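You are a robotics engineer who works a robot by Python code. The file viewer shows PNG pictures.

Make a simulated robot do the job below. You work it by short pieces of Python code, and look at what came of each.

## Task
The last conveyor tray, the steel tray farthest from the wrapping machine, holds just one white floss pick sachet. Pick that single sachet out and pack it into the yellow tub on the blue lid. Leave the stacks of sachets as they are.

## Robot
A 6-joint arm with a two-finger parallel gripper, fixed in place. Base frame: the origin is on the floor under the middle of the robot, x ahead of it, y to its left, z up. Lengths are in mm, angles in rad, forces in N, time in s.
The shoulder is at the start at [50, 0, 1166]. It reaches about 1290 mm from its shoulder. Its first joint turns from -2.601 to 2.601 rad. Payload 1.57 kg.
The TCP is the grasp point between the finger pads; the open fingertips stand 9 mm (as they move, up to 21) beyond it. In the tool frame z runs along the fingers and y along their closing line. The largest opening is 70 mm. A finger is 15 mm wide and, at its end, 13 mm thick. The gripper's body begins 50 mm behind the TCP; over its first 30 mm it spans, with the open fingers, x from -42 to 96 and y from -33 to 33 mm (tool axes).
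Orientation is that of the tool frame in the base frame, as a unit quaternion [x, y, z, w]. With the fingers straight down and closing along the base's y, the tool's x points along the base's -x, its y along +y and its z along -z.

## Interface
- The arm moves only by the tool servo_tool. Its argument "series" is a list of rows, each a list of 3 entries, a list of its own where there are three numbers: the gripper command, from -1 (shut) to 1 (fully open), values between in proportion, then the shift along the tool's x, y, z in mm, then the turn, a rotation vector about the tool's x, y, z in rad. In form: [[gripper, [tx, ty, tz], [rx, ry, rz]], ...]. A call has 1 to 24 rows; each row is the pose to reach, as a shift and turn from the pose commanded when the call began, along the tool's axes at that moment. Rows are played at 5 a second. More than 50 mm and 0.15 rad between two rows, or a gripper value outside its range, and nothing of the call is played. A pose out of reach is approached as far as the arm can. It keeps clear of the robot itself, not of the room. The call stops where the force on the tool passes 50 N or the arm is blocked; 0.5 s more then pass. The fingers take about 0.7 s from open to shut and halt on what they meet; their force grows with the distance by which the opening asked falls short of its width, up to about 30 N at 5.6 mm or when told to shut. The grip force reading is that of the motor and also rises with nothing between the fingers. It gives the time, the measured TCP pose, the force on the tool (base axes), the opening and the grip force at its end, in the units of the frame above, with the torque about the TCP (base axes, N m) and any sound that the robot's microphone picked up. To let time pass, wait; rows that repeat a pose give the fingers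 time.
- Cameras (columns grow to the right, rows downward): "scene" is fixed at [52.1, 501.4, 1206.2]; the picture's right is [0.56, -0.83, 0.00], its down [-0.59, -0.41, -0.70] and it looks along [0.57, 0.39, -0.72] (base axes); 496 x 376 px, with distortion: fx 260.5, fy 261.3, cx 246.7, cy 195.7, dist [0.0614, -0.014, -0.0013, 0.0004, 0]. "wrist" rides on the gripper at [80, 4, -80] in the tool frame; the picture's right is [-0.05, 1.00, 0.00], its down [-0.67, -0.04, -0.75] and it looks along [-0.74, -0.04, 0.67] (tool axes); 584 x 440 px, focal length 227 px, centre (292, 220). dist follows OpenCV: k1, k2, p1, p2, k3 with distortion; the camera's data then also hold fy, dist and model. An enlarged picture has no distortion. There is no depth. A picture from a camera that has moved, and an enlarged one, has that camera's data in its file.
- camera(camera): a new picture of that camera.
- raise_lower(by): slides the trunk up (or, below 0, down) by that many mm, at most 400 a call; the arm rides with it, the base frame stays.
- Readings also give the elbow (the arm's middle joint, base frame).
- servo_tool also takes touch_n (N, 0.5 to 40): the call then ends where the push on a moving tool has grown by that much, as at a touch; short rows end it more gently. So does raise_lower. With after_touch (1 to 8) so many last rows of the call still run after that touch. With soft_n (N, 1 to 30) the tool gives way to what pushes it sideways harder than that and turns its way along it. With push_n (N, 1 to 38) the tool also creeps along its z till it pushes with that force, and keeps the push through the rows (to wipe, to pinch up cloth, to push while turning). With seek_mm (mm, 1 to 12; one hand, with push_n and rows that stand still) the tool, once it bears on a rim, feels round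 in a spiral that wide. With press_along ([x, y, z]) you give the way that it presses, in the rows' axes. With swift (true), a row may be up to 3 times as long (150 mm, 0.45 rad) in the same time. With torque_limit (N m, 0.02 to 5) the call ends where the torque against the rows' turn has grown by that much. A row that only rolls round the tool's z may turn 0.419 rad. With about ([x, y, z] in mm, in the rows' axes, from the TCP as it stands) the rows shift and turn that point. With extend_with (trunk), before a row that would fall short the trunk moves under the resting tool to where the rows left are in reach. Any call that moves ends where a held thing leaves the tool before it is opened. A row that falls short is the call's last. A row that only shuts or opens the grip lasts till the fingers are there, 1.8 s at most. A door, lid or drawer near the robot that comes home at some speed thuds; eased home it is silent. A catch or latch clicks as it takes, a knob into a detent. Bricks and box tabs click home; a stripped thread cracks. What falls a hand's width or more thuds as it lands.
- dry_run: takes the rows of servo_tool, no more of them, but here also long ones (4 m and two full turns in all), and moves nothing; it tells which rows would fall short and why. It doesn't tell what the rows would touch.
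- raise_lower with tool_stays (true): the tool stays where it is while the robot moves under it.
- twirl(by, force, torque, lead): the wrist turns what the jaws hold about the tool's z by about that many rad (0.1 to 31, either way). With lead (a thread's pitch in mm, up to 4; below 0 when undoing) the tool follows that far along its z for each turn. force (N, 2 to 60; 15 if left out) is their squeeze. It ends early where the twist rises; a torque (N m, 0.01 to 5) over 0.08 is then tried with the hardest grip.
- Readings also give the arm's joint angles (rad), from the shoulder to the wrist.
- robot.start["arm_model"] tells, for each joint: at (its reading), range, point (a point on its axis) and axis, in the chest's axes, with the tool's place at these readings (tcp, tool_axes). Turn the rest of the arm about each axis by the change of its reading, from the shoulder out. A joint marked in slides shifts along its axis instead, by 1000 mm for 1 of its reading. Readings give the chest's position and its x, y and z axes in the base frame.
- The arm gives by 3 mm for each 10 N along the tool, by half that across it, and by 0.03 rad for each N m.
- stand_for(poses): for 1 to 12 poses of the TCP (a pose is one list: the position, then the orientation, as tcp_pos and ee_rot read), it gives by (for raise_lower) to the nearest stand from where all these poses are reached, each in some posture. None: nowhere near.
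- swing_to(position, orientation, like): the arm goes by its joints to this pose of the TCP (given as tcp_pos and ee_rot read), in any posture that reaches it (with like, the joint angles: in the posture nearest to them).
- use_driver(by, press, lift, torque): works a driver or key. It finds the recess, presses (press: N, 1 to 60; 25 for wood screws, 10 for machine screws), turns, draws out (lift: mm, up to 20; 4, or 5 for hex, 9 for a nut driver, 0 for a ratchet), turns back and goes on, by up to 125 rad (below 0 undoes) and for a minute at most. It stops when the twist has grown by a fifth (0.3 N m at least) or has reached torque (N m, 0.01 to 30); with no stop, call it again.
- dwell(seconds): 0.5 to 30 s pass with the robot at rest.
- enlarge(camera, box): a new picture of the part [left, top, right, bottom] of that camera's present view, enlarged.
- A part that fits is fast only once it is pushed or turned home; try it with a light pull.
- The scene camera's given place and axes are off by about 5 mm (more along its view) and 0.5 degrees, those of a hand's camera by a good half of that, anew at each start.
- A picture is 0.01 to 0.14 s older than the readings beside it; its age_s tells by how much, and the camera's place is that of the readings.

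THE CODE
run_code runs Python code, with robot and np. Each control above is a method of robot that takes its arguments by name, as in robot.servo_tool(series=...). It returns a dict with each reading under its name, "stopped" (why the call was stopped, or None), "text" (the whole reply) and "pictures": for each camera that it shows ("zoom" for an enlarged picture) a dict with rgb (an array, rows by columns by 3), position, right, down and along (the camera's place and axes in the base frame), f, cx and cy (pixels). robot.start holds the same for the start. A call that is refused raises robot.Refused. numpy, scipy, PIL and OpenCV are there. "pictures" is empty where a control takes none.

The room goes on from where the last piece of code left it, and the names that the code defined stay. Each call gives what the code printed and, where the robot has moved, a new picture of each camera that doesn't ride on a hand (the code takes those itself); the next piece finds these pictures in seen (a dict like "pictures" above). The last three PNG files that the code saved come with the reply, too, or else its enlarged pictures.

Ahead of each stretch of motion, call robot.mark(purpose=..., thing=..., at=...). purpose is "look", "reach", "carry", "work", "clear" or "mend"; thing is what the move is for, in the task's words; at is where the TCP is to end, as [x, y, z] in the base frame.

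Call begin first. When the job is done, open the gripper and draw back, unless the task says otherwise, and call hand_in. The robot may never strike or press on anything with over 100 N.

Request:
begin()

```text
The code runs in /workdir/runs/start0.
clock: 0.0
tcp_pos: [283.0, 673.3, 980.5]
ee_rot: [0.0, 1.0, 0.0, 0.0]
ft_force: [0.1, -0.2, 1.3]
wrist_torque: [0.0, 0.01, -0.02]
finger_gap: 69.4
grip_force: 0.2
joint angles: [-1.236, 0.0, 0.115, 0.115, 0.0, -1.571, 1.236]
elbow: [253.3, 580.5, 1165.3]
trunk travel left (down, up): [-661.0, 309.0]
chest position: [-0.7, -0.2, 1166.6]
chest axes: [[1.0, 0.0, 0.0002], [0.0, 1.0, -0.0001], [-0.0002, 0.0001, 1.0]]
at 0 s; pictures: scene
```

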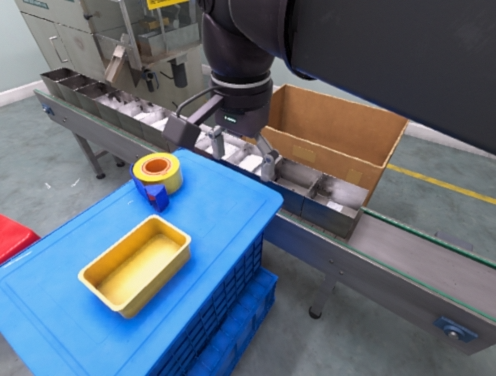

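```python
from PIL import Image
import json
print({k:v for k,v in robot.start.items() if k!='pictures'})
def save(p,name,s=1):
    im=Image.fromarray(np.array(p['rgb']).astype(np.uint8))
    if s!=1: im=im.resize((int(im.width*s),int(im.height*s)),Image.LANCZOS)
    im.save(name)
def meta(p): return {k:v for k,v in p.items() if k!='rgb'}
sc=robot.camera(camera='scene')['pictures']['scene']; print(meta(sc)); save(sc,'scene.png',2.5)
w0=robot.camera(camera='wrist')['pictures']['wrist']; print(meta(w0)); save(w0,'w0.png',2)
z1=robot.enlarge(camera='scene',box=[270,150,390,250])['pictures']['zoom']; print(meta(z1), z1['rgb'].shape); save(z1,'z1.png',2)
```

```text
{'stopped': None, 'text': 'clock: 0.0\ntcp_pos: [283.0, 673.3, 980.5]\nee_rot: [0.0, 1.0, 0.0, 0.0]\nft_force: [0.1, -0.2, 1.3]\nwrist_torque: [0.0, 0.01, -0.02]\nfinger_gap: 69.4\ngrip_force: 0.2\njoint angles: [-1.236, 0.0, 0.115, 0.115, 0.0, -1.571, 1.236]\nelbow: [253.3, 580.5, 1165.3]\ntrunk travel left (down, up): [-661.0, 309.0]\nchest position: [-0.7, -0.2, 1166.6]\nchest axes: [[1.0, 0.0, 0.0002], [0.0, 1.0, -0.0001], [-0.0002, 0.0001, 1.0]]', 'clock': 0.0, 'tcp_pos': [283.0, 673.3, 980.5], 'ee_rot': [0.0, 1.0, 0.0, 0.0], 'ft_force': [0.1, -0.2, 1.3], 'wrist_torque': [0.0, 0.01, -0.02], 'finger_gap': 69.4, 'grip_force': 0.2, 'joint angles': [-1.236, 0.0, 0.115, 0.115, 0.0, -1.571, 1.236], 'elbow': [253.3, 580.5, 1165.3], 'trunk travel left (down, up)': [-661.0, 309.0], 'chest position': [-0.7, -0.2, 1166.6], 'chest axes': [[1.0, 0.0, 0.0002], [0.0, 1.0, -0.0001], [-0.0002, 0.0001, 1.0]], 'arm_model': {'at': [-1.23657, 0.00017, 0.11554, 0.11554, 0.0, -1.5708, 1.23657], 'range': [[-2.56563, 2.56563], [0.0, 0.0], [0.0, 0.31416], [0.0, 0.31416], [-2.86234, 2.86234], [-2.00713, 2.00713], [-3.00197, 3.00197]],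 'point': [[50.2, -0.1, -109.9], [50.2, -0.1, 0.1], [206.2, 449.2, 0.2], [250.7, 577.2, 0.2], [250.7, 577.2, 0.2], [283.5, 671.7, 0.2], [283.5, 671.7, -64.8]], 'axis': [[-0.0002, 0.0001, -1.0], [0.0, 0.0, 0.0], [0.3281, 0.9447, 0.0], [0.3281, 0.9447, 0.0], [0.3281, 0.9447, 0.0], [0.9446, -0.3281, -0.0001], [-0.0001, 0.0, -1.0]], 'slides': [False, False, True, True, False, False, False], 'tcp': [283.5, 671.7, -185.9], 'tool_axes': [[-1.0, 0.0, 0.0001], [0.0, 1.0, 0.0], [-0.0001, 0.0, -1.0]]}}
{'position': array([  52.1,  501.4, 1206.2]), 'right': array([ 0.5637, -0.826 ,  0.    ]), 'down': array([-0.5935, -0.405 , -0.6955]), 'along': array([ 0.5745,  0.3921, -0.7185]), 'f': 260.5, 'cx': 246.7, 'cy': 195.7, 'fy': 261.3, 'dist': array([ 0.0614, -0.014 , -0.0013,  0.0004,  0.    ]), 'model': 'radial', 'age_s': 0.059}
{'position': array([ 202. ,  676.9, 1060.7]), 'right': array([5.310e-02, 9.986e-01, 2.000e-04]), 'down': array([ 0.667 , -0.0355,  0.7443]), 'along': array([ 0.7432, -0.0394, -0.6679]), 'f': 227.0, 'cx': 292.0, 'cy': 220.0, 'age_s': 0.047}
{'position': array([  52.1,  501.4, 1206.2]), 'right': array([ 0.5637, -0.826 ,  0.    ]), 'down': array([-0.5935, -0.405 , -0.6955]), 'along': array([ 0.5745,  0.3921, -0.7185]), 'f': 982.6, 'cx': -61.6, 'cy': 171.3, 'age_s': 0.059} (375, 496, 3)
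at 0 s; pictures: scene.png, w0.png, z1.png
```

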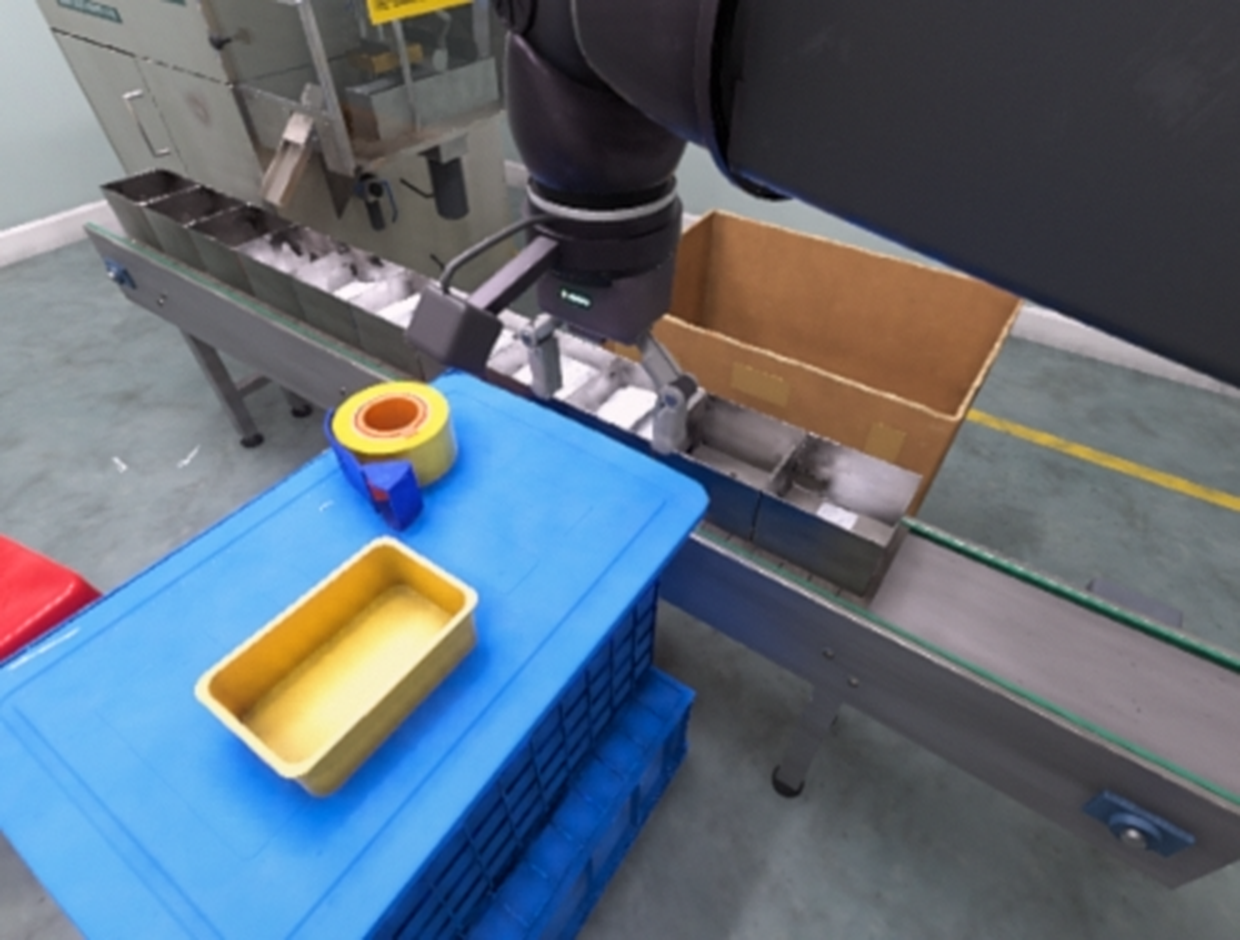

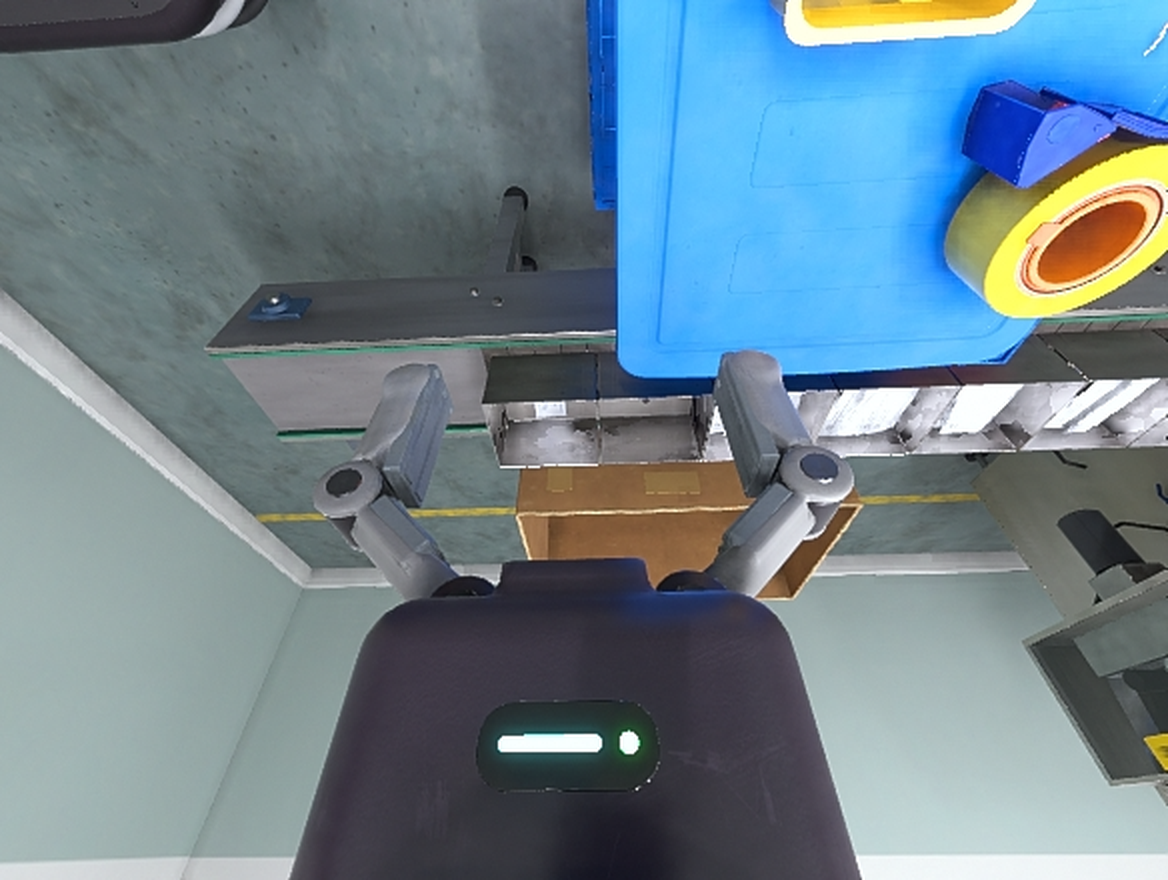

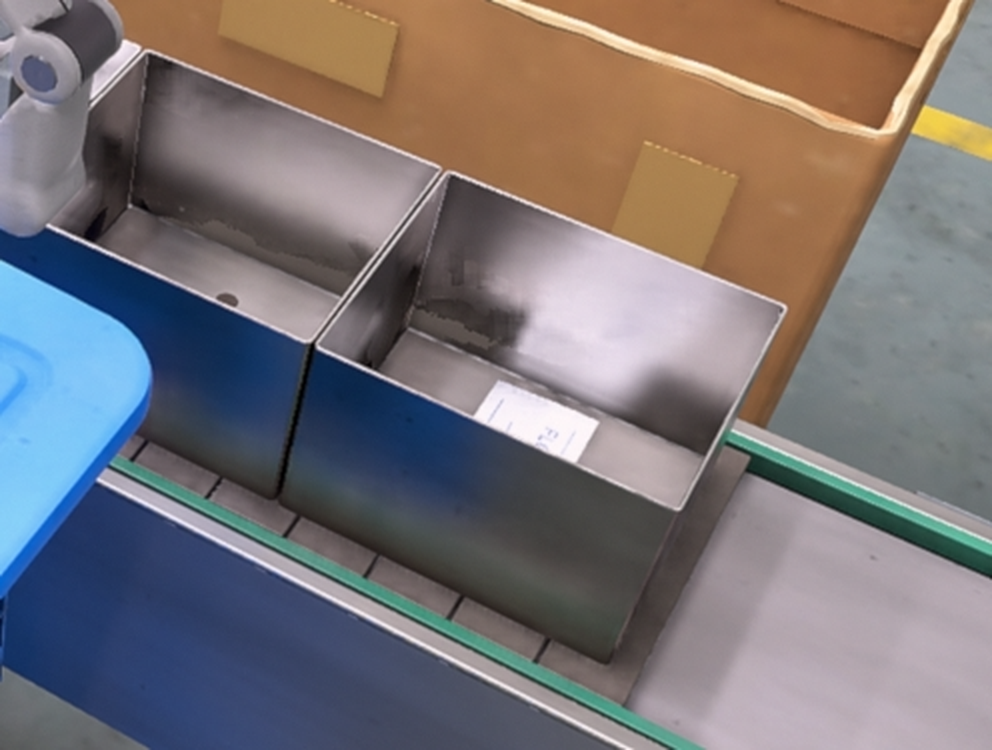

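```python
z2=robot.enlarge(camera='wrist',box=[225,165,325,240])['pictures']['zoom']; print(meta(z2), z2['rgb'].shape); save(z2,'z2.png',2)
z3=robot.enlarge(camera='scene',box=[60,205,210,325])['pictures']['zoom']; print(meta(z3), z3['rgb'].shape); save(z3,'z3.png',2)
z4=robot.enlarge(camera='wrist',box=[370,0,540,128])['pictures']['zoom']; print(meta(z4), z4['rgb'].shape); save(z4,'z4.png',2)
```

```text
{'position': array([ 202. ,  676.9, 1060.7]), 'right': array([5.310e-02, 9.986e-01, 2.000e-04]), 'down': array([ 0.667 , -0.0355,  0.7443]), 'along': array([ 0.7432, -0.0394, -0.6679]), 'f': 1325.4, 'cx': 391.3, 'cy': 322.2, 'age_s': 0.047} (440, 584, 3)
{'position': array([  52.1,  501.4, 1206.2]), 'right': array([ 0.5637, -0.826 ,  0.    ]), 'down': array([-0.5935, -0.405 , -0.6955]), 'along': array([ 0.5745,  0.3921, -0.7185]), 'f': 827.5, 'cx': 594.6, 'cy': -29.2, 'age_s': 0.059} (375, 496, 3)
{'position': array([ 202. ,  676.9, 1060.7]), 'right': array([5.310e-02, 9.986e-01, 2.000e-04]), 'down': array([ 0.667 , -0.0355,  0.7443]), 'along': array([ 0.7432, -0.0394, -0.6679]), 'f': 779.7, 'cx': -268.0, 'cy': 755.8, 'age_s': 0.047} (440, 584, 3)
at 0 s; pictures: z2.png, z3.png, z4.png
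```

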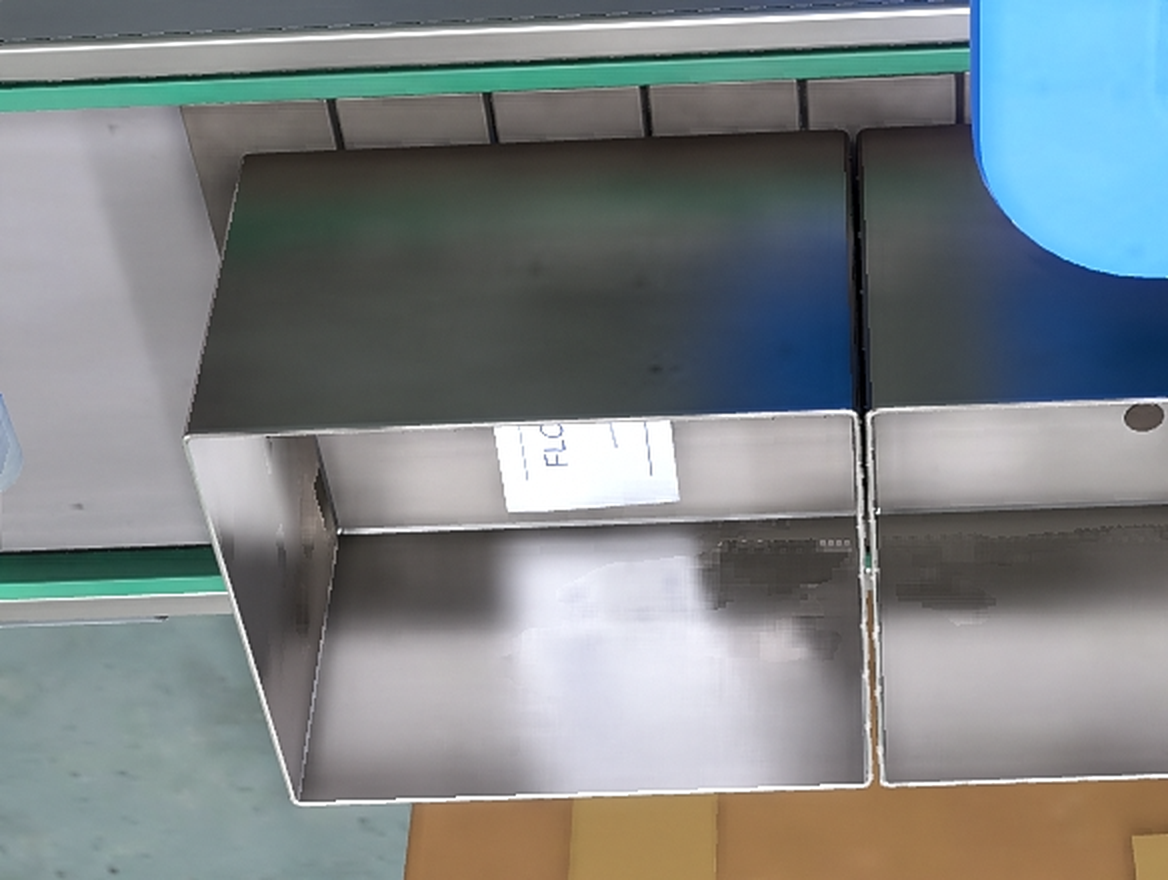

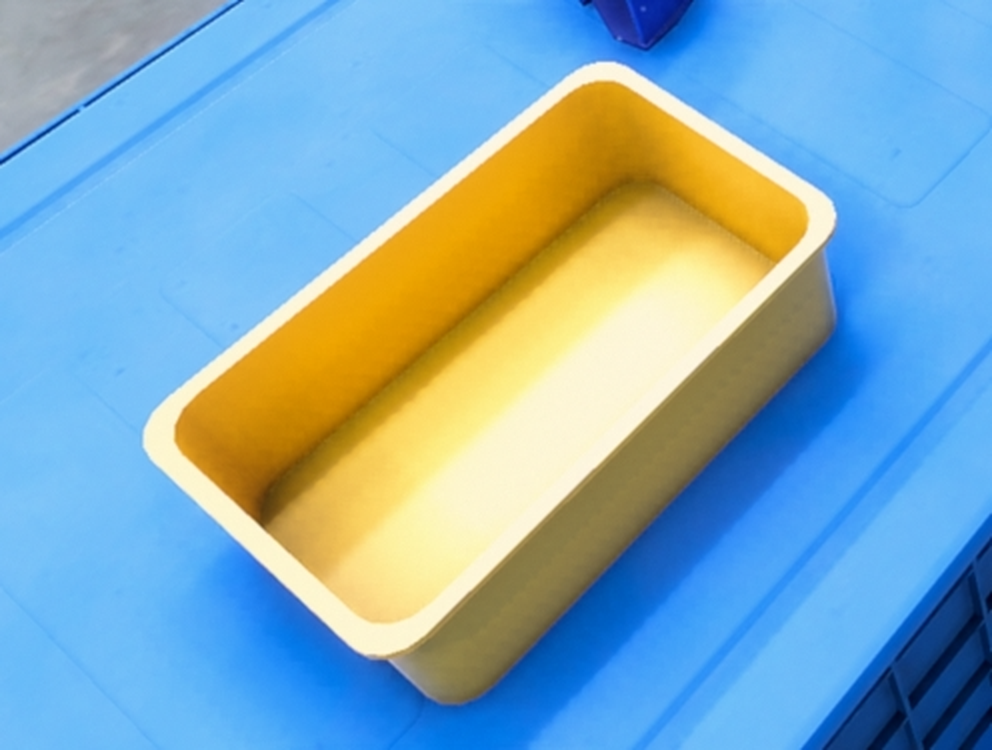

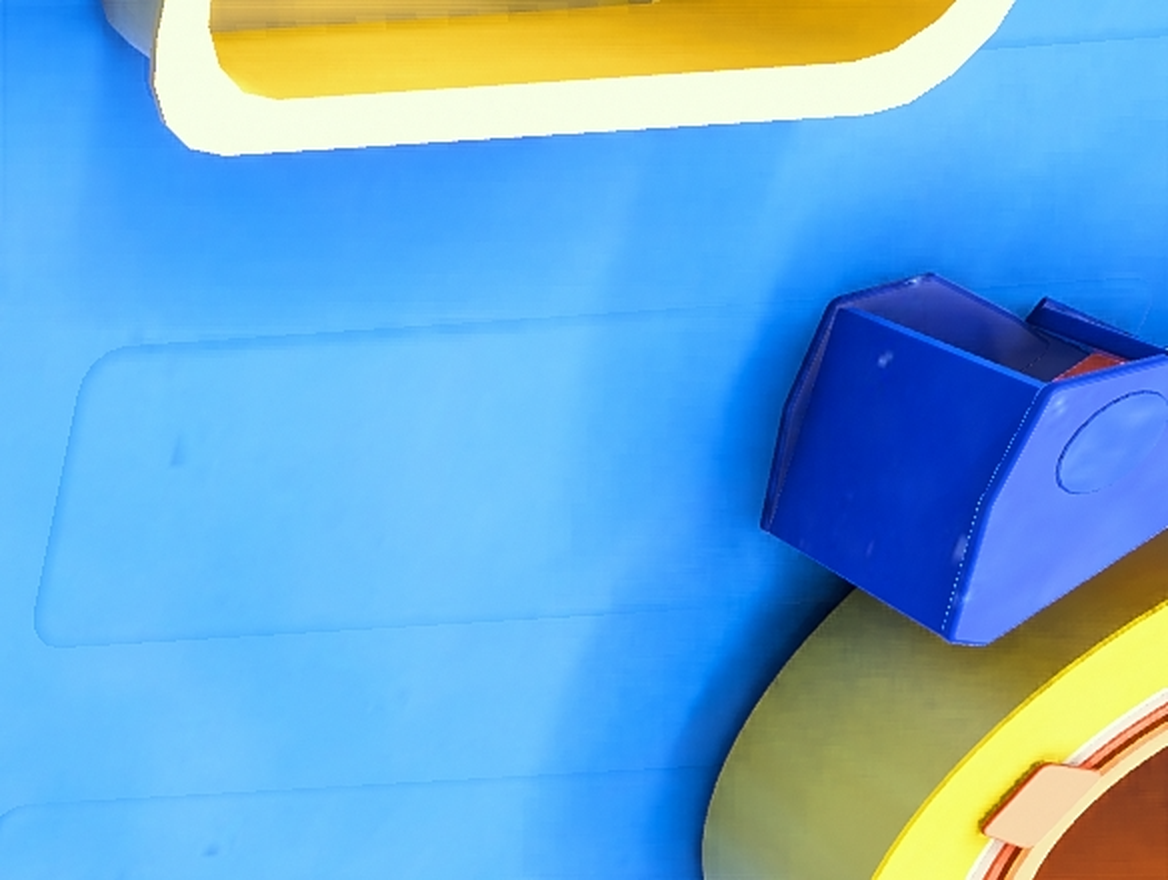

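```python
import cv2
def ray(p,u,v,s=1):
    u=(u+0.5)/s-0.5; v=(v+0.5)/s-0.5
    if 'dist' in p:
        K=np.array([[p['f'],0,p['cx']],[0,p['fy'],p['cy']],[0,0,1]])
        x,y=cv2.undistortPoints(np.array([[[u,v]]],float),K,np.array(p['dist']))[0,0]
    else:
        x=(u-p['cx'])/p['f']; y=(v-p['cy'])/p['f']
    d=x*np.array(p['right'])+y*np.array(p['down'])+np.array(p['along'])
    return np.array(p['position'],float), d/np.linalg.norm(d)
def tri(*rs):
    A=np.zeros((3,3));b=np.zeros(3)
    for o,d in rs:
        M=np.eye(3)-np.outer(d,d);A+=M;b+=M@o
    X=np.linalg.solve(A,b)
    return X.round(1),[round(float(np.linalg.norm(np.cross(X-o,d))),1) for o,d in rs]
def onz(r,z):
    o,d=r; return (o+d*(z-o[2])/d[2]).round(1)
def proj(p,X,s=1):
    q=np.array(X,float)-p['position']
    return (np.array([p['cx']+p['f']*(q@p['right'])/(q@p['along']),p['cy']+p['f']*(q@p['down'])/(q@p['along'])])+0.5)*s-0.5
for n,a,b in [('rim near -y',(680,510),(186,438)),('rim near +y',(316,346),(856,411)),('rim far +y',(448,172),(870,785)),('rim far -y',(786,307),(296,803)),('bot near -y',(609,662),(245,156)),('bot near +y',(281,502),(846,131)),('in far +y',(409,329),(858,517)),('sach far -y',(599,421),(509,513)),('sach far +y',(499,381),(680,501))]:
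    print(n,tri(ray(z1,*a,2),ray(z2,*b,2)))
print('tub')
print(tri(ray(z3,832,208,2),ray(z4,180,143,2)))
print(tri(ray(z3,603,62,2),ray(z4,925,95,2)))
print('lid',tri(ray(z3,908,207,2),ray(z4,100,358,2)), tri(ray(z3,895,153,2),ray(z4,177,458,2)))
```

```text
rim near -y (array([618.9, 516.9, 618.6]), [2.4, 2.4])
rim near +y (array([622.7, 671.3, 615. ]), [3.0, 3.0])
rim far +y (array([765.7, 670.9, 609.1]), [2.0, 2.0])
rim far -y (array([756.8, 516. , 615.8]), [2.0, 2.0])
bot near -y (array([615.5, 517.5, 520.1]), [3.5, 3.5])
bot near +y (array([617.7, 670.1, 518.1]), [3.9, 3.9])
in far +y (array([766.3, 669.3, 506.4]), [2.2, 2.2])
sach far -y (array([746.5, 568.3, 519.3]), [2.4, 2.4])
sach far +y (array([750.3, 617.6, 513.4]), [2.5, 2.5])
tub
(array([246.2, 780.1, 751.8]), [2.5, 2.5])
(array([244.2, 883. , 760.3]), [1.2, 1.2])
lid (array([286. , 792.4, 694.9]), [3.7, 3.7]) (array([303.1, 813. , 693.9]), [2.8, 2.8])
at 0 s; pictures: none, as the robot has not moved
```

```python
z5=robot.enlarge(camera='scene',box=[145,60,315,190])['pictures']['zoom']; print(meta(z5)); save(z5,'z5.png',2.5)
from scipy.spatial.transform import Rotation as R
p0=np.array(robot.start['tcp_pos']); R0=R.from_quat(robot.start['ee_rot'])
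from PIL import ImageDraw
im=Image.open('z5.png'); d=ImageDraw.Draw(im)
def box(d,p,P,Rm,xs,ys,zs,s,col):
    import itertools
    C=list(itertools.product(xs,ys,zs))
    for a in C:
        for b in C:
            if sum(i!=j for i,j in zip(a,b))==1:
                d.line([tuple(proj(p,P+Rm.apply(a),s)),tuple(proj(p,P+Rm.apply(b),s))],fill=col)
box(d,z5,p0,R0,(-42,96),(-33,33),(-50,-80),2.5,'lime')
for q in [(0,0,0),(80,4,-80),(0,35,9),(0,-35,9),(0,0,-121),(0,0,-186)]:
    u,v=proj(z5,p0+R0.apply(q),2.5); d.ellipse([u-4,v-4,u+4,v+4],fill='red')
im.save('z5b.png')
z6=robot.enlarge(camera='scene',box=[155,85,245,153])['pictures']['zoom']; save(z6,'z6.png',2.5)
```

```text
{'position': array([  52.1,  501.4, 1206.2]), 'right': array([ 0.5637, -0.826 ,  0.    ]), 'down': array([-0.5935, -0.405 , -0.6955]), 'along': array([ 0.5745,  0.3921, -0.7185]), 'f': 765.2, 'cx': 296.1, 'cy': 391.0, 'age_s': 0.059}
at 0 s; pictures: z5.png, z5b.png, z6.png
```

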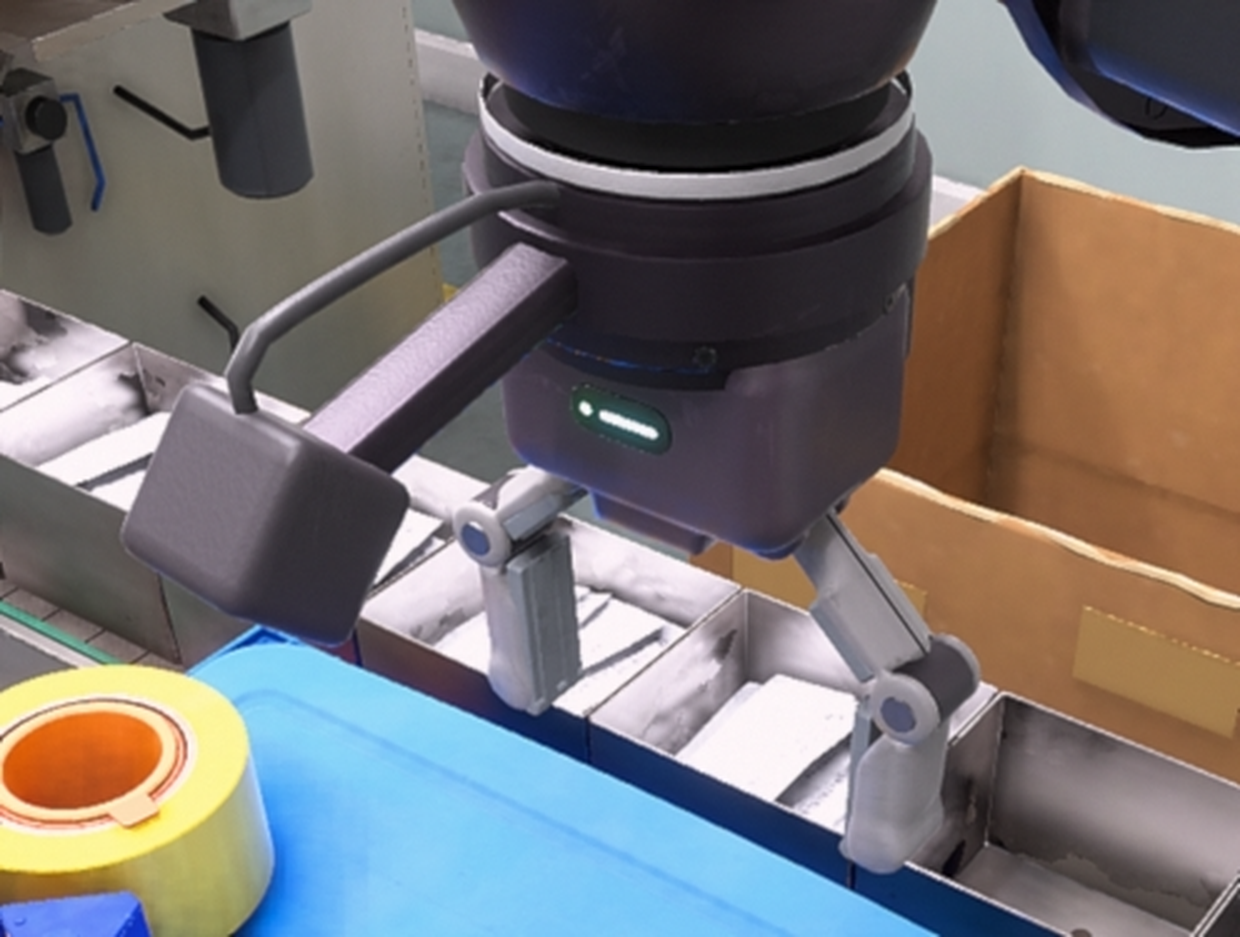

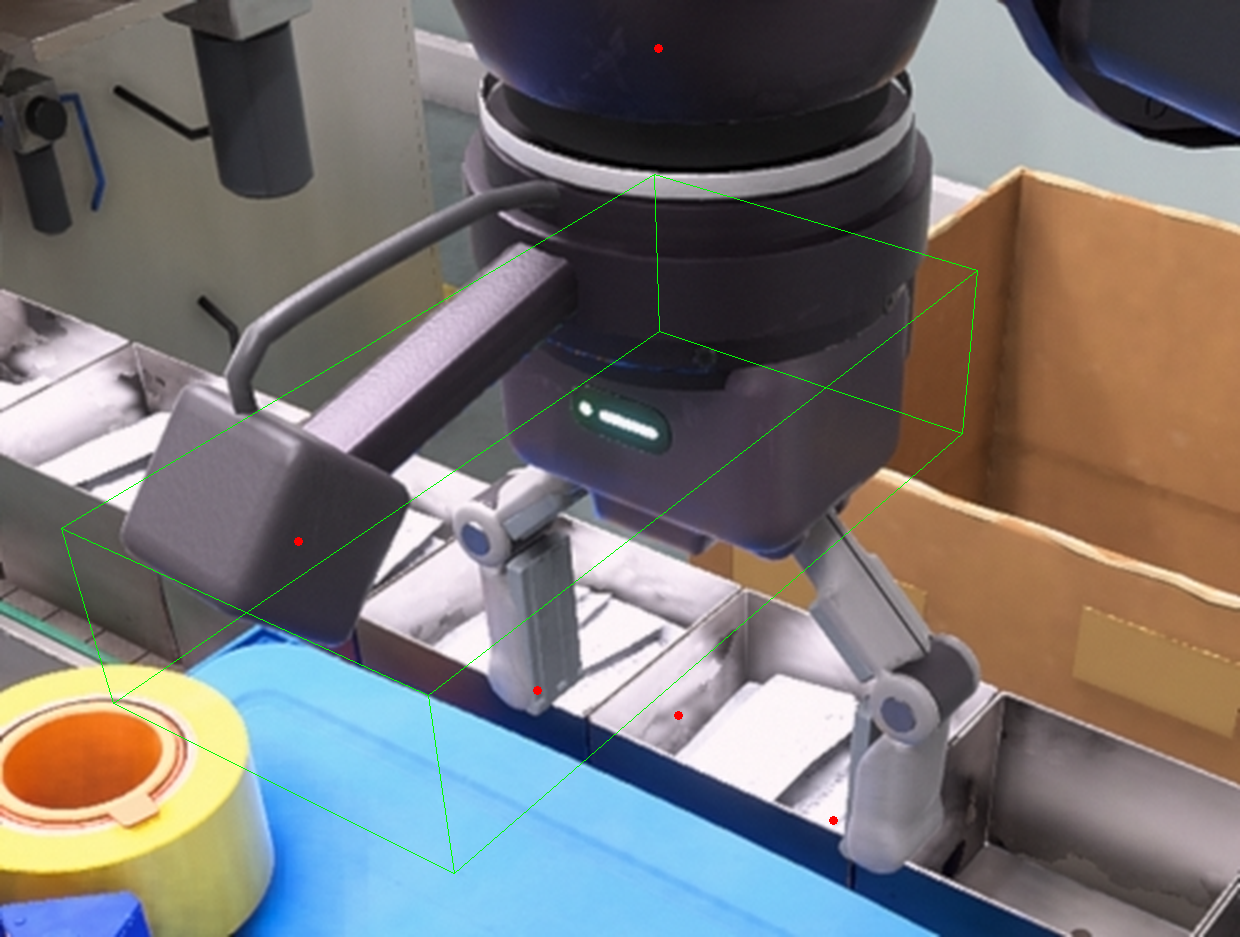

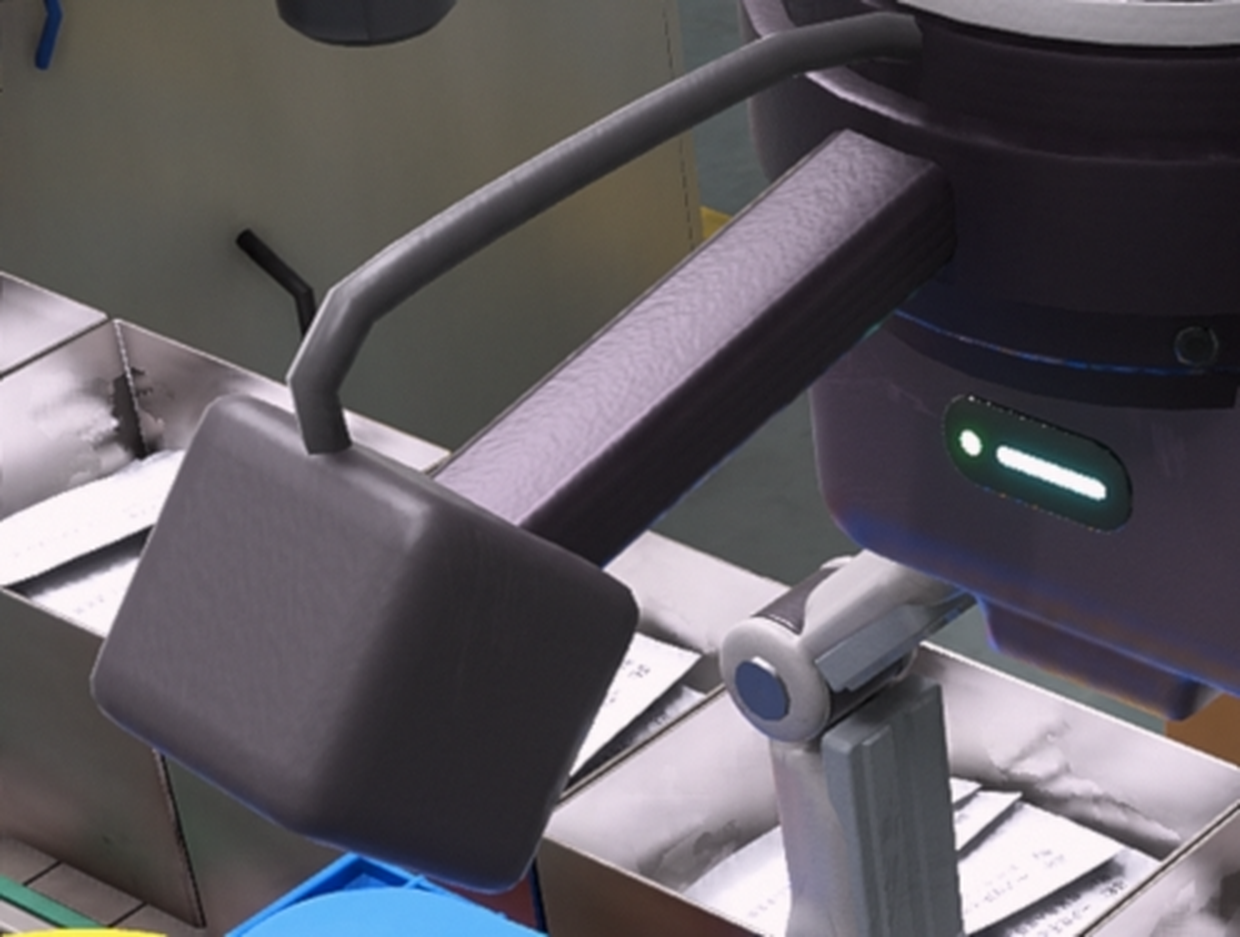

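```python
print('carton near -y top corner',tri(ray(z1,885,132,2),ray(w0,517,512,2)))
print('lid corner', onz(ray(w0,622,372,2),695), onz(ray(sc,708,495,2.5),695))
for n,uv in [('a',(832,208)),('b',(603,62)),('c',(143,435)),('d',(378,658))]:
    print('tub',n,onz(ray(z3,*uv,2),755))
# camera housing
cr=np.array([-0.05,1,0]);cd=np.array([-0.667,-0.04,-0.744]);ca=np.array([-0.743,-0.04,0.668])
Rc=R.from_matrix(np.c_[cr,cd,ca])
im=Image.open('z5.png'); d=ImageDraw.Draw(im)
box(d,z5,p0+R0.apply([81,4,-80]),R0*Rc,(-12,12),(-12,12),(0,-22),2.5,'lime')
for rad,z in [(36,-90),(36,-105),(32,-121)]:
    d.line([tuple(proj(z5,p0+R0.apply([rad*np.cos(t),rad*np.sin(t),z]),2.5)) for t in np.linspace(0,2*np.pi,60)],fill='yellow')
im.save('z5b.png')
def ori(lean,yaw=0):
    return R.from_euler('z',yaw,degrees=True)*R.from_euler('y',lean,degrees=True)*R0
print(ori(17).as_matrix().round(3))
def row(g,P,Rm,Pc,Rc_):
    return [float(g),[float(x) for x in Rc_.inv().apply(np.array(P,float)-Pc)],[float(x) for x in (Rc_.inv()*Rm).as_rotvec()]]
for P in [(675,593,980),(675,593,950),(675,593,900),(675,593,800),(675,593,700),(675,593,530)]:
    print(P,robot.dry_run(series=[row(1,P,ori(17),p0,R0)])['text'])
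print(robot.stand_for(poses=[[675,593,530]+list(ori(17).as_quat())])['text'])
print(robot.stand_for(poses=[[675,593,530]+list(ori(17).as_quat()),[675,593,680]+list(ori(17).as_quat())])['text'])
```

```text
carton near -y top corner (array([924.3, 512.1, 593.9]), [5.6, 5.6])
lid corner [505.2 699.6 695. ] [509.9 695.2 695. ]
tub a [246.3 776.1 755. ]
tub b [246.7 886.1 755. ]
tub c [ 72.2 888.4 755. ]
tub d [ 70.4 776.7 755. ]
[[-0.956  0.    -0.292]
 [ 0.     1.     0.   ]
 [ 0.292  0.    -0.956]]
(675, 593, 980) would fall short: row 1 (row 1: the arm can't take that pose from this posture; short by 213.0 mm and 0.157 rad; no clear posture reaches the last pose from here; it does with the tool turned by [0.0, -0.262, 0.0] rad about the base axes; with extend_with the robot looks for a place from which the rows are in reach)
(675, 593, 950) would fall short: row 1 (row 1: the arm can't take that pose from this posture; short by 368.0 mm and 0.262 rad; no clear posture reaches the last pose from here; with extend_with the robot looks for a place from which the rows are in reach)
(675, 593, 900) would fall short: row 1 (row 1: the arm can't take that pose from this posture; short by 397.0 mm and 0.279 rad; no clear posture reaches the last pose from here; with extend_with the robot looks for a place from which the rows are in reach)
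(675, 593, 800) would fall short: row 1 (row 1: the arm can't take that pose from this posture; short by 436.0 mm and 0.297 rad; no clear posture reaches the last pose from here; with extend_with the robot looks for a place from which the rows are in reach)
(675, 593, 700) would fall short: row 1 (row 1: the arm can't take that pose from this posture; short by 487.0 mm and 0.297 rad; no clear posture reaches the last pose from here; with extend_with the robot looks for a place from which the rows are in reach)
(675, 593, 530) would fall short: row 1 (row 1: the arm can't take that pose from this posture; short by 601.0 mm and 0.297 rad; no clear posture reaches the last pose from here; with extend_with the robot looks for a place from which the rows are in reach)
by: None
by: None
at 0 s; pictures: scene, z5b.png
```

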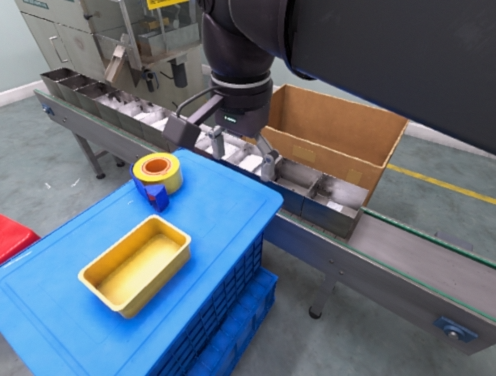

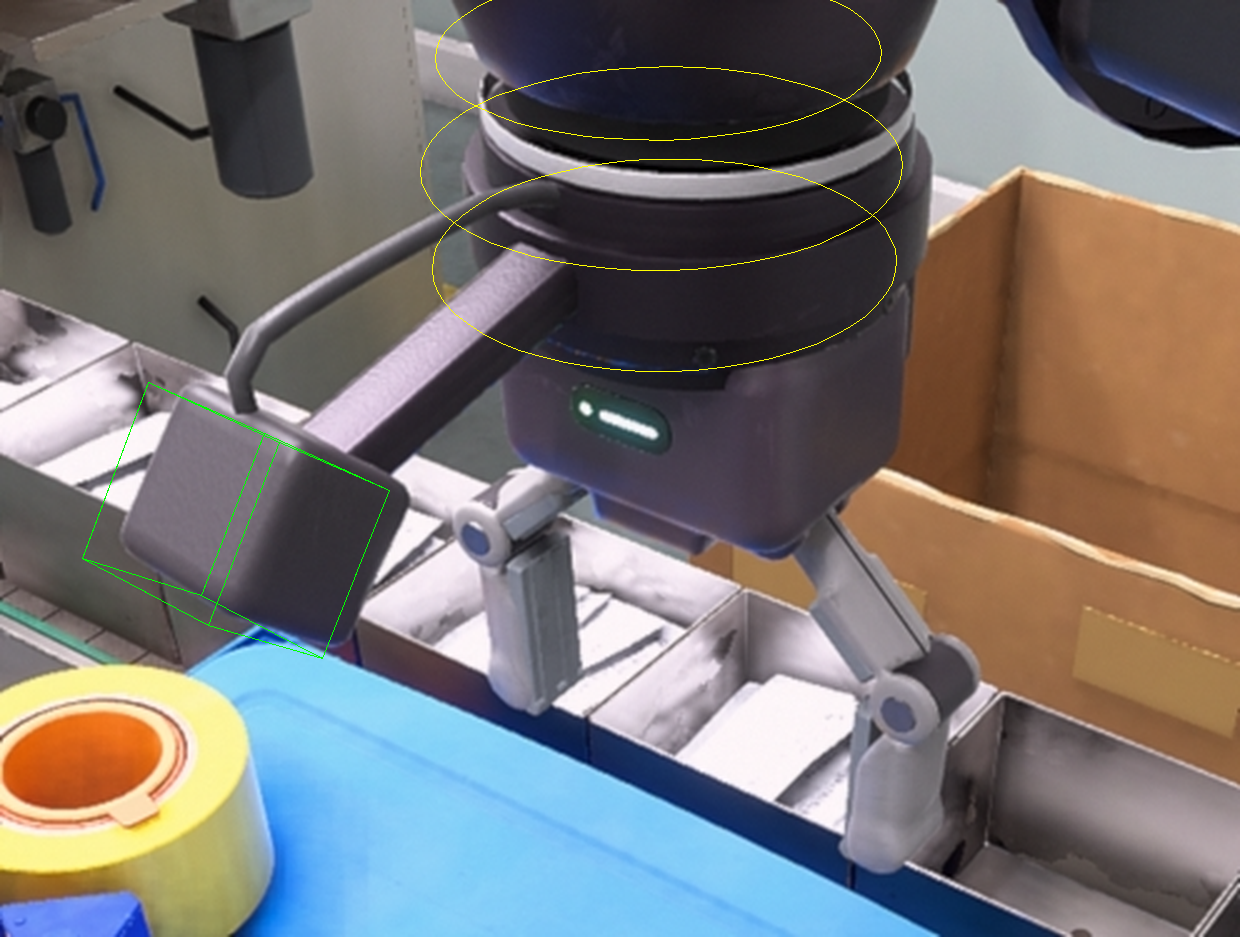

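```python
for lean in [-20,-15,-10,-5,0,5,8,10,12,15,17,20]:
    out=[]
    for yaw in [0,180]:
        for z in [530,545]:
            Rm=R.from_euler('y',lean,degrees=True)*R.from_euler('z',yaw,degrees=True)*R0
            out.append(robot.stand_for(poses=[[675,593,z]+list(Rm.as_quat())])['text'])
    print(lean,out)
for dz in [0,-5,-10,-20,-40,-80,20,50]:
    print(dz,robot.dry_run(series=[row(1,(675,593,980.5+dz),ori(0),p0,R0)])['text'])
for lean in [5,10,15,17,20]:
    z=1166.4-185.9*np.cos(np.radians(lean))
    print(lean,robot.dry_run(series=[row(1,(675,593,z),ori(lean),p0,R0)])['text'])
```

```text
-20 ['by: None', 'by: None', 'by: None', 'by: None']
-15 ['by: None', 'by: None', 'by: None', 'by: None']
-10 ['by: None', 'by: None', 'by: None', 'by: None']
-5 ['by: None', 'by: None', 'by: None', 'by: None']
0 ['by: None', 'by: None', 'by: None', 'by: None']
5 ['by: None', 'by: None', 'by: None', 'by: None']
8 ['by: None', 'by: None', 'by: None', 'by: None']
10 ['by: None', 'by: None', 'by: None', 'by: None']
12 ['by: None', 'by: None', 'by: None', 'by: None']
15 ['by: None', 'by: None', 'by: None', 'by: None']
17 ['by: None', 'by: None', 'by: None', 'by: None']
20 ['by: None', 'by: None', 'by: None', 'by: None']
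0 every row is in reach
-5 would fall short: row 1 (row 1: the arm can't take that pose from this posture; short by 224.0 mm and 0.0 rad; no clear posture reaches the last pose from here; with extend_with the robot looks for a place from which the rows are in reach)
-10 would fall short: row 1 (row 1: the arm can't take that pose from this posture; short by 289.0 mm and 0.0 rad; no clear posture reaches the last pose from here; with extend_with the robot looks for a place from which the rows are in reach)
-20 would fall short: row 1 (row 1: the arm can't take that pose from this posture; short by 345.0 mm and 0.0 rad; no clear posture reaches the last pose from here; with extend_with the robot looks for a place from which the rows are in reach)
-40 would fall short: row 1 (row 1: the arm can't take that pose from this posture; short by 380.0 mm and 0.0 rad; no clear posture reaches the last pose from here; with extend_with the robot looks for a place from which the rows are in reach)
-80 would fall short: row 1 (row 1: the arm can't take that pose from this posture; short by 397.0 mm and 0.0 rad; no clear posture reaches the last pose from here; with extend_with the robot looks for a place from which the rows are in reach)
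20 would fall short: row 1 (row 1: the arm can't take that pose from this posture; short by 367.0 mm and 0.0 rad; no clear posture reaches the last pose from here; with extend_with the robot looks for a place from which the rows are in reach)
50 would fall short: row 1 (row 1: the arm can't take that pose from this posture; short by 392.0 mm and 0.0 rad; the last pose is in reach with the trunk moved by 50.0 mm; with extend_with the robot looks for a place from which the rows are in reach)
5 every row is in reach
10 every row is in reach
15 every row is in reach
17 every row is in reach
20 would fall short: row 1 (row 1: the arm can't take that pose from this posture; short by 323.0 mm and 0.297 rad; another posture of the arm reaches the last pose; with extend_with the robot looks for a place from which the rows are in reach)
at 0 s; pictures: scene
```

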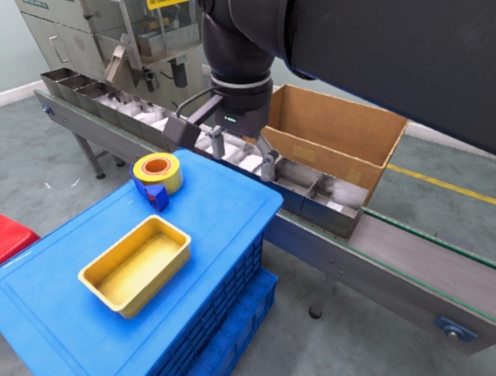

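```python
for uv in [(509,513),(680,501),(494,427),(670,421),(527,480),(520,428),(651,475),(645,422),(340,532),(858,517),(245,156),(846,131)]:
    print(uv,onz(ray(z2,*uv,2),516))
for uv in [(599,421),(499,381),(576,461),(474,417)]:
    print(uv,onz(ray(z1,*uv,2),516))
for uv in [(186,438),(856,411),(870,785),(296,803)]:
    print(uv,onz(ray(z2,*uv,2),615))
LW=185.9
def state(r): return np.array(r['tcp_pos'],float),R.from_quat(r['ee_rot'])
def level_rows(Pc,Rc_,xy,Rt,g0,g1,n):
    zw=(Pc+Rc_.apply([0,0,-LW]))[2]
    rv=(Rc_.inv()*Rt).as_rotvec(); rows=[]
    for i in range(1,n+1):
        t=i/n; s=t*t*(3-2*t)
        Rm=Rc_*R.from_rotvec(rv*s)
        P=np.r_[Pc[:2]+(np.array(xy)-Pc[:2])*s, zw+Rm.apply([0,0,LW])[2]]
        rows.append(row(g0+(g1-g0)*s,P,Rm,Pc,Rc_))
    return rows,P
rows,Pend=level_rows(p0,R0,(682,591),ori(17,2),1,0.8,15)
print(Pend,robot.dry_run(series=rows)['text'], max(np.linalg.norm(np.diff([[0,0,0]]+[r[1] for r in rows],axis=0),axis=1)))
```

```text
(509, 513) [746.4 568.  516. ]
(680, 501) [744.1 618.2 516. ]
(494, 427) [711.9 568.3 516. ]
(670, 421) [712.3 618.  516. ]
(527, 480) [733.2 575.  516. ]
(520, 428) [712.7 575.5 516. ]
(651, 475) [733.1 610.8 516. ]
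(645, 422) [712.3 611.  516. ]
(340, 532) [751.6 517.4 516. ]
(858, 517) [753.4 669.6 516. ]
(245, 156) [614.2 517.5 516. ]
(846, 131) [614.6 671.  516. ]
(599, 421) [753.3 568.7 516. ]
(499, 381) [751.2 617.4 516. ]
(576, 461) [723.3 568.7 516. ]
(474, 417) [722.5 618.3 516. ]
(186, 438) [618.9 516.3 615. ]
(856, 411) [618.7 671.6 615. ]
(870, 785) [755.2 670.8 615. ]
(296, 803) [754.7 516.1 615. ]
[682.         591.         988.62294587] every row is in reach 40.687731815498616
at 0 s; pictures: scene
```

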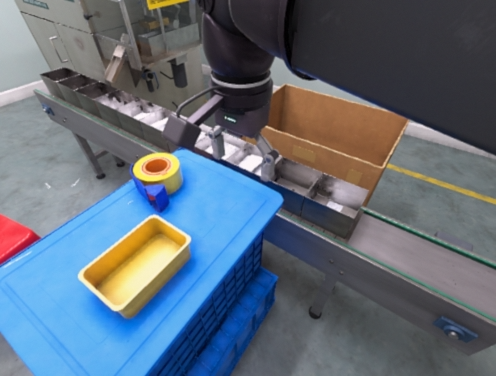

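```python
rows,Pend=level_rows(p0,R0,(674,593),ori(17,0),1,0.8,15)
t=robot.dry_run(series=rows)['text']; print(t)
assert 'every row' in t
robot.mark(purpose='reach',thing='single white floss pick sachet in the last conveyor tray',at=[674,593,530])
r=robot.servo_tool(series=rows); print(r['text'])
w1=robot.camera(camera='wrist')['pictures']['wrist']; print(meta(w1)); save(w1,'w1.png',2)
c=proj(w1,[687,593,580]); 
z7=robot.enlarge(camera='wrist',box=[int(c[0]-73),int(c[1]-55),int(c[0]+73),int(c[1]+55)])['pictures']['zoom']; save(z7,'z7.png',2)
```

```text
every row is in reach
clock: 3.5
tcp_pos: [675.0, 590.8, 987.7]
ee_rot: [-0.001, 0.989, -0.001, -0.148]
ft_force: [0.1, -0.3, 0.3]
wrist_torque: [-0.02, 0.04, 0.04]
finger_gap: 63.7
grip_force: 0.0
joint angles: [-0.716, 0.0, 0.211, 0.211, 0.197, -1.794, 0.738]
elbow: [655.3, 523.2, 1167.4]
joints allow a turn about the tool's z of: [2.269, -3.665]
trunk travel left (down, up): [-661.0, 309.0]
chest position: [-0.5, -0.3, 1166.6]
chest axes: [[1.0, 0.0, 0.0], [0.0, 1.0, 0.0], [0.0, 0.0, 1.0]]
{'position': array([ 622. ,  596.1, 1089.2]), 'right': array([ 0.0511,  0.9986, -0.0166]), 'down': array([ 0.8553, -0.0353,  0.5169]), 'along': array([ 0.5155, -0.0405, -0.856 ]), 'f': 227.0, 'cx': 292.0, 'cy': 220.0, 'age_s': 0.031}
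at 4 s; pictures: scene, w1.png, z7.png
```

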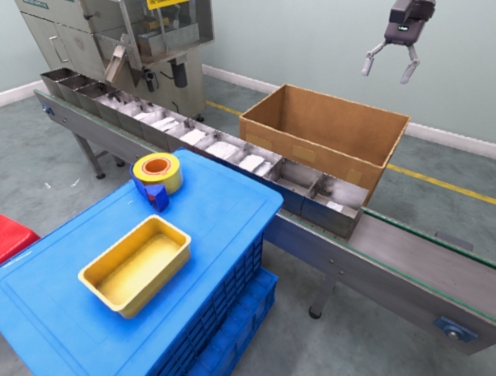

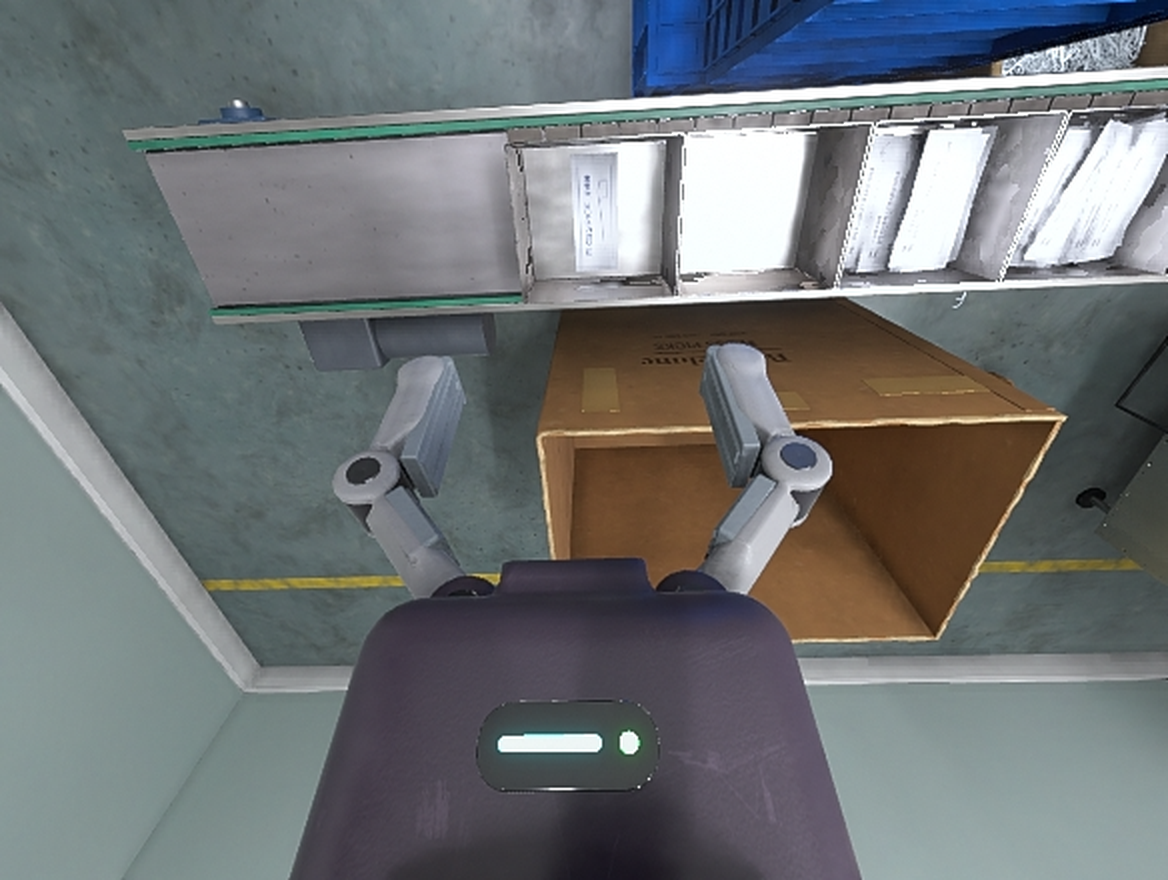

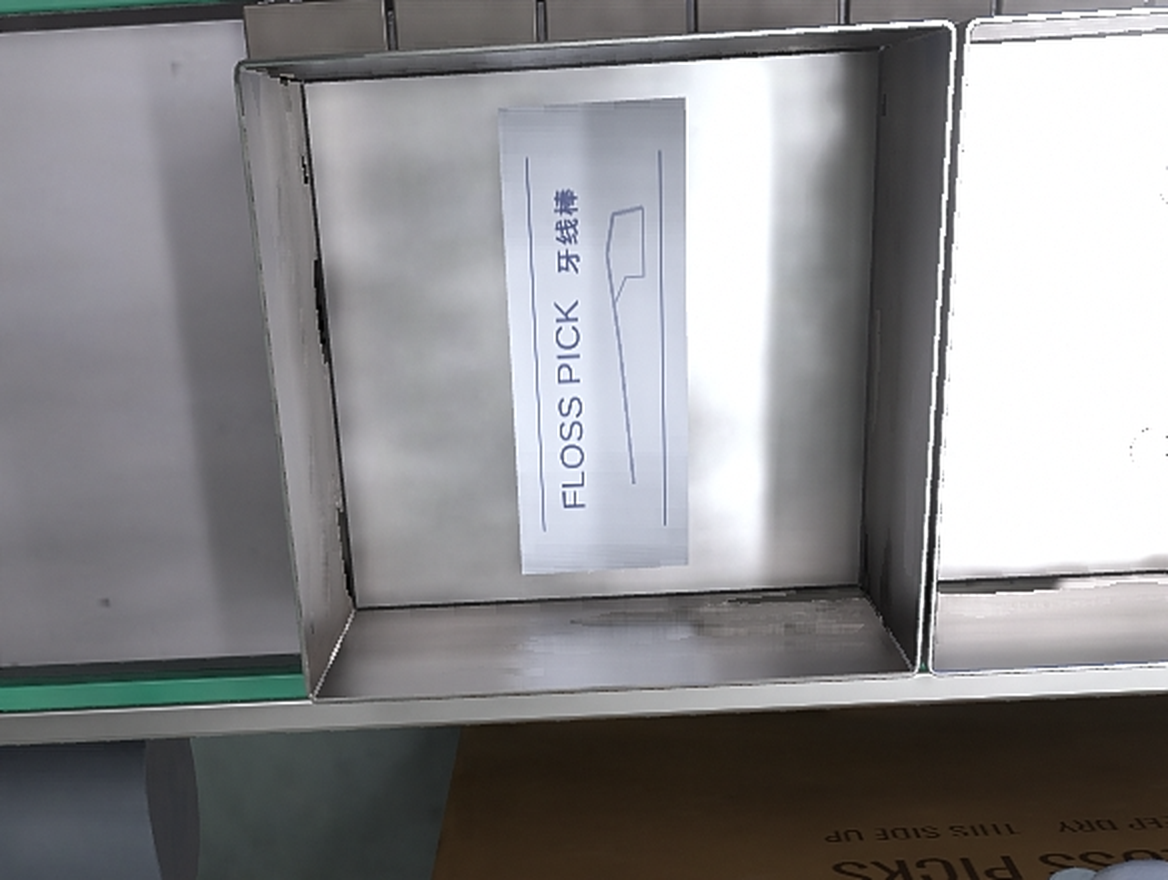

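```python
for n,a,b in [('rim near -y',(238,64),(186,438)),('rim near +y',(953,21),(856,411)),('rim far +y',(918,671),(870,785)),('rim far -y',(312,702),(296,803)),('in far +y',(862,586),(858,517)),('in far -y',(356,609),(340,532)),('sach far -y',(523,574),(509,513)),('sach far +y',(688,564),(680,501))]:
    print(n,tri(ray(z7,*a,2),ray(z2,*b,2)))
for uv in [(498,109),(686,97),(523,574),(688,564),(303,83),(880,48)]:
    print(uv,onz(ray(z7,*uv,2),514))
print('carton',tri(ray(w1,540,434,2),ray(w0,517,512,2)))
z8=robot.enlarge(camera='scene',box=[335,0,455,91])['pictures']['zoom']; save(z8,'z8.png',2)
```

```text
rim near -y (array([602.3, 522.9, 632.8]), [0.2, 0.2])
rim near +y (array([602.4, 672.4, 632.6]), [0.6, 0.6])
rim far +y (array([735.2, 672. , 631.4]), [0.9, 0.9])
rim far -y (array([736.3, 521.9, 629.9]), [0.4, 0.4])
in far +y (array([733.9, 670.6, 535.6]), [0.8, 0.8])
in far -y (array([733.9, 522.9, 533.6]), [0.3, 0.3])
sach far -y (array([725.7, 572.6, 536.7]), [0.5, 0.5])
sach far +y (array([725.7, 620.6, 534.6]), [0.4, 0.4])
(498, 109) [610.9 572.5 514. ]
(686, 97) [610.7 622.9 514. ]
(523, 574) [730.1 572.2 514. ]
(688, 564) [729.6 622.  514. ]
(303, 83) [602.3 520.9 514. ]
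(880, 48) [602.4 674.2 514. ]
carton (array([904.3, 516.6, 600.6]), [1.3, 1.3])
at 4 s; pictures: z8.png
```

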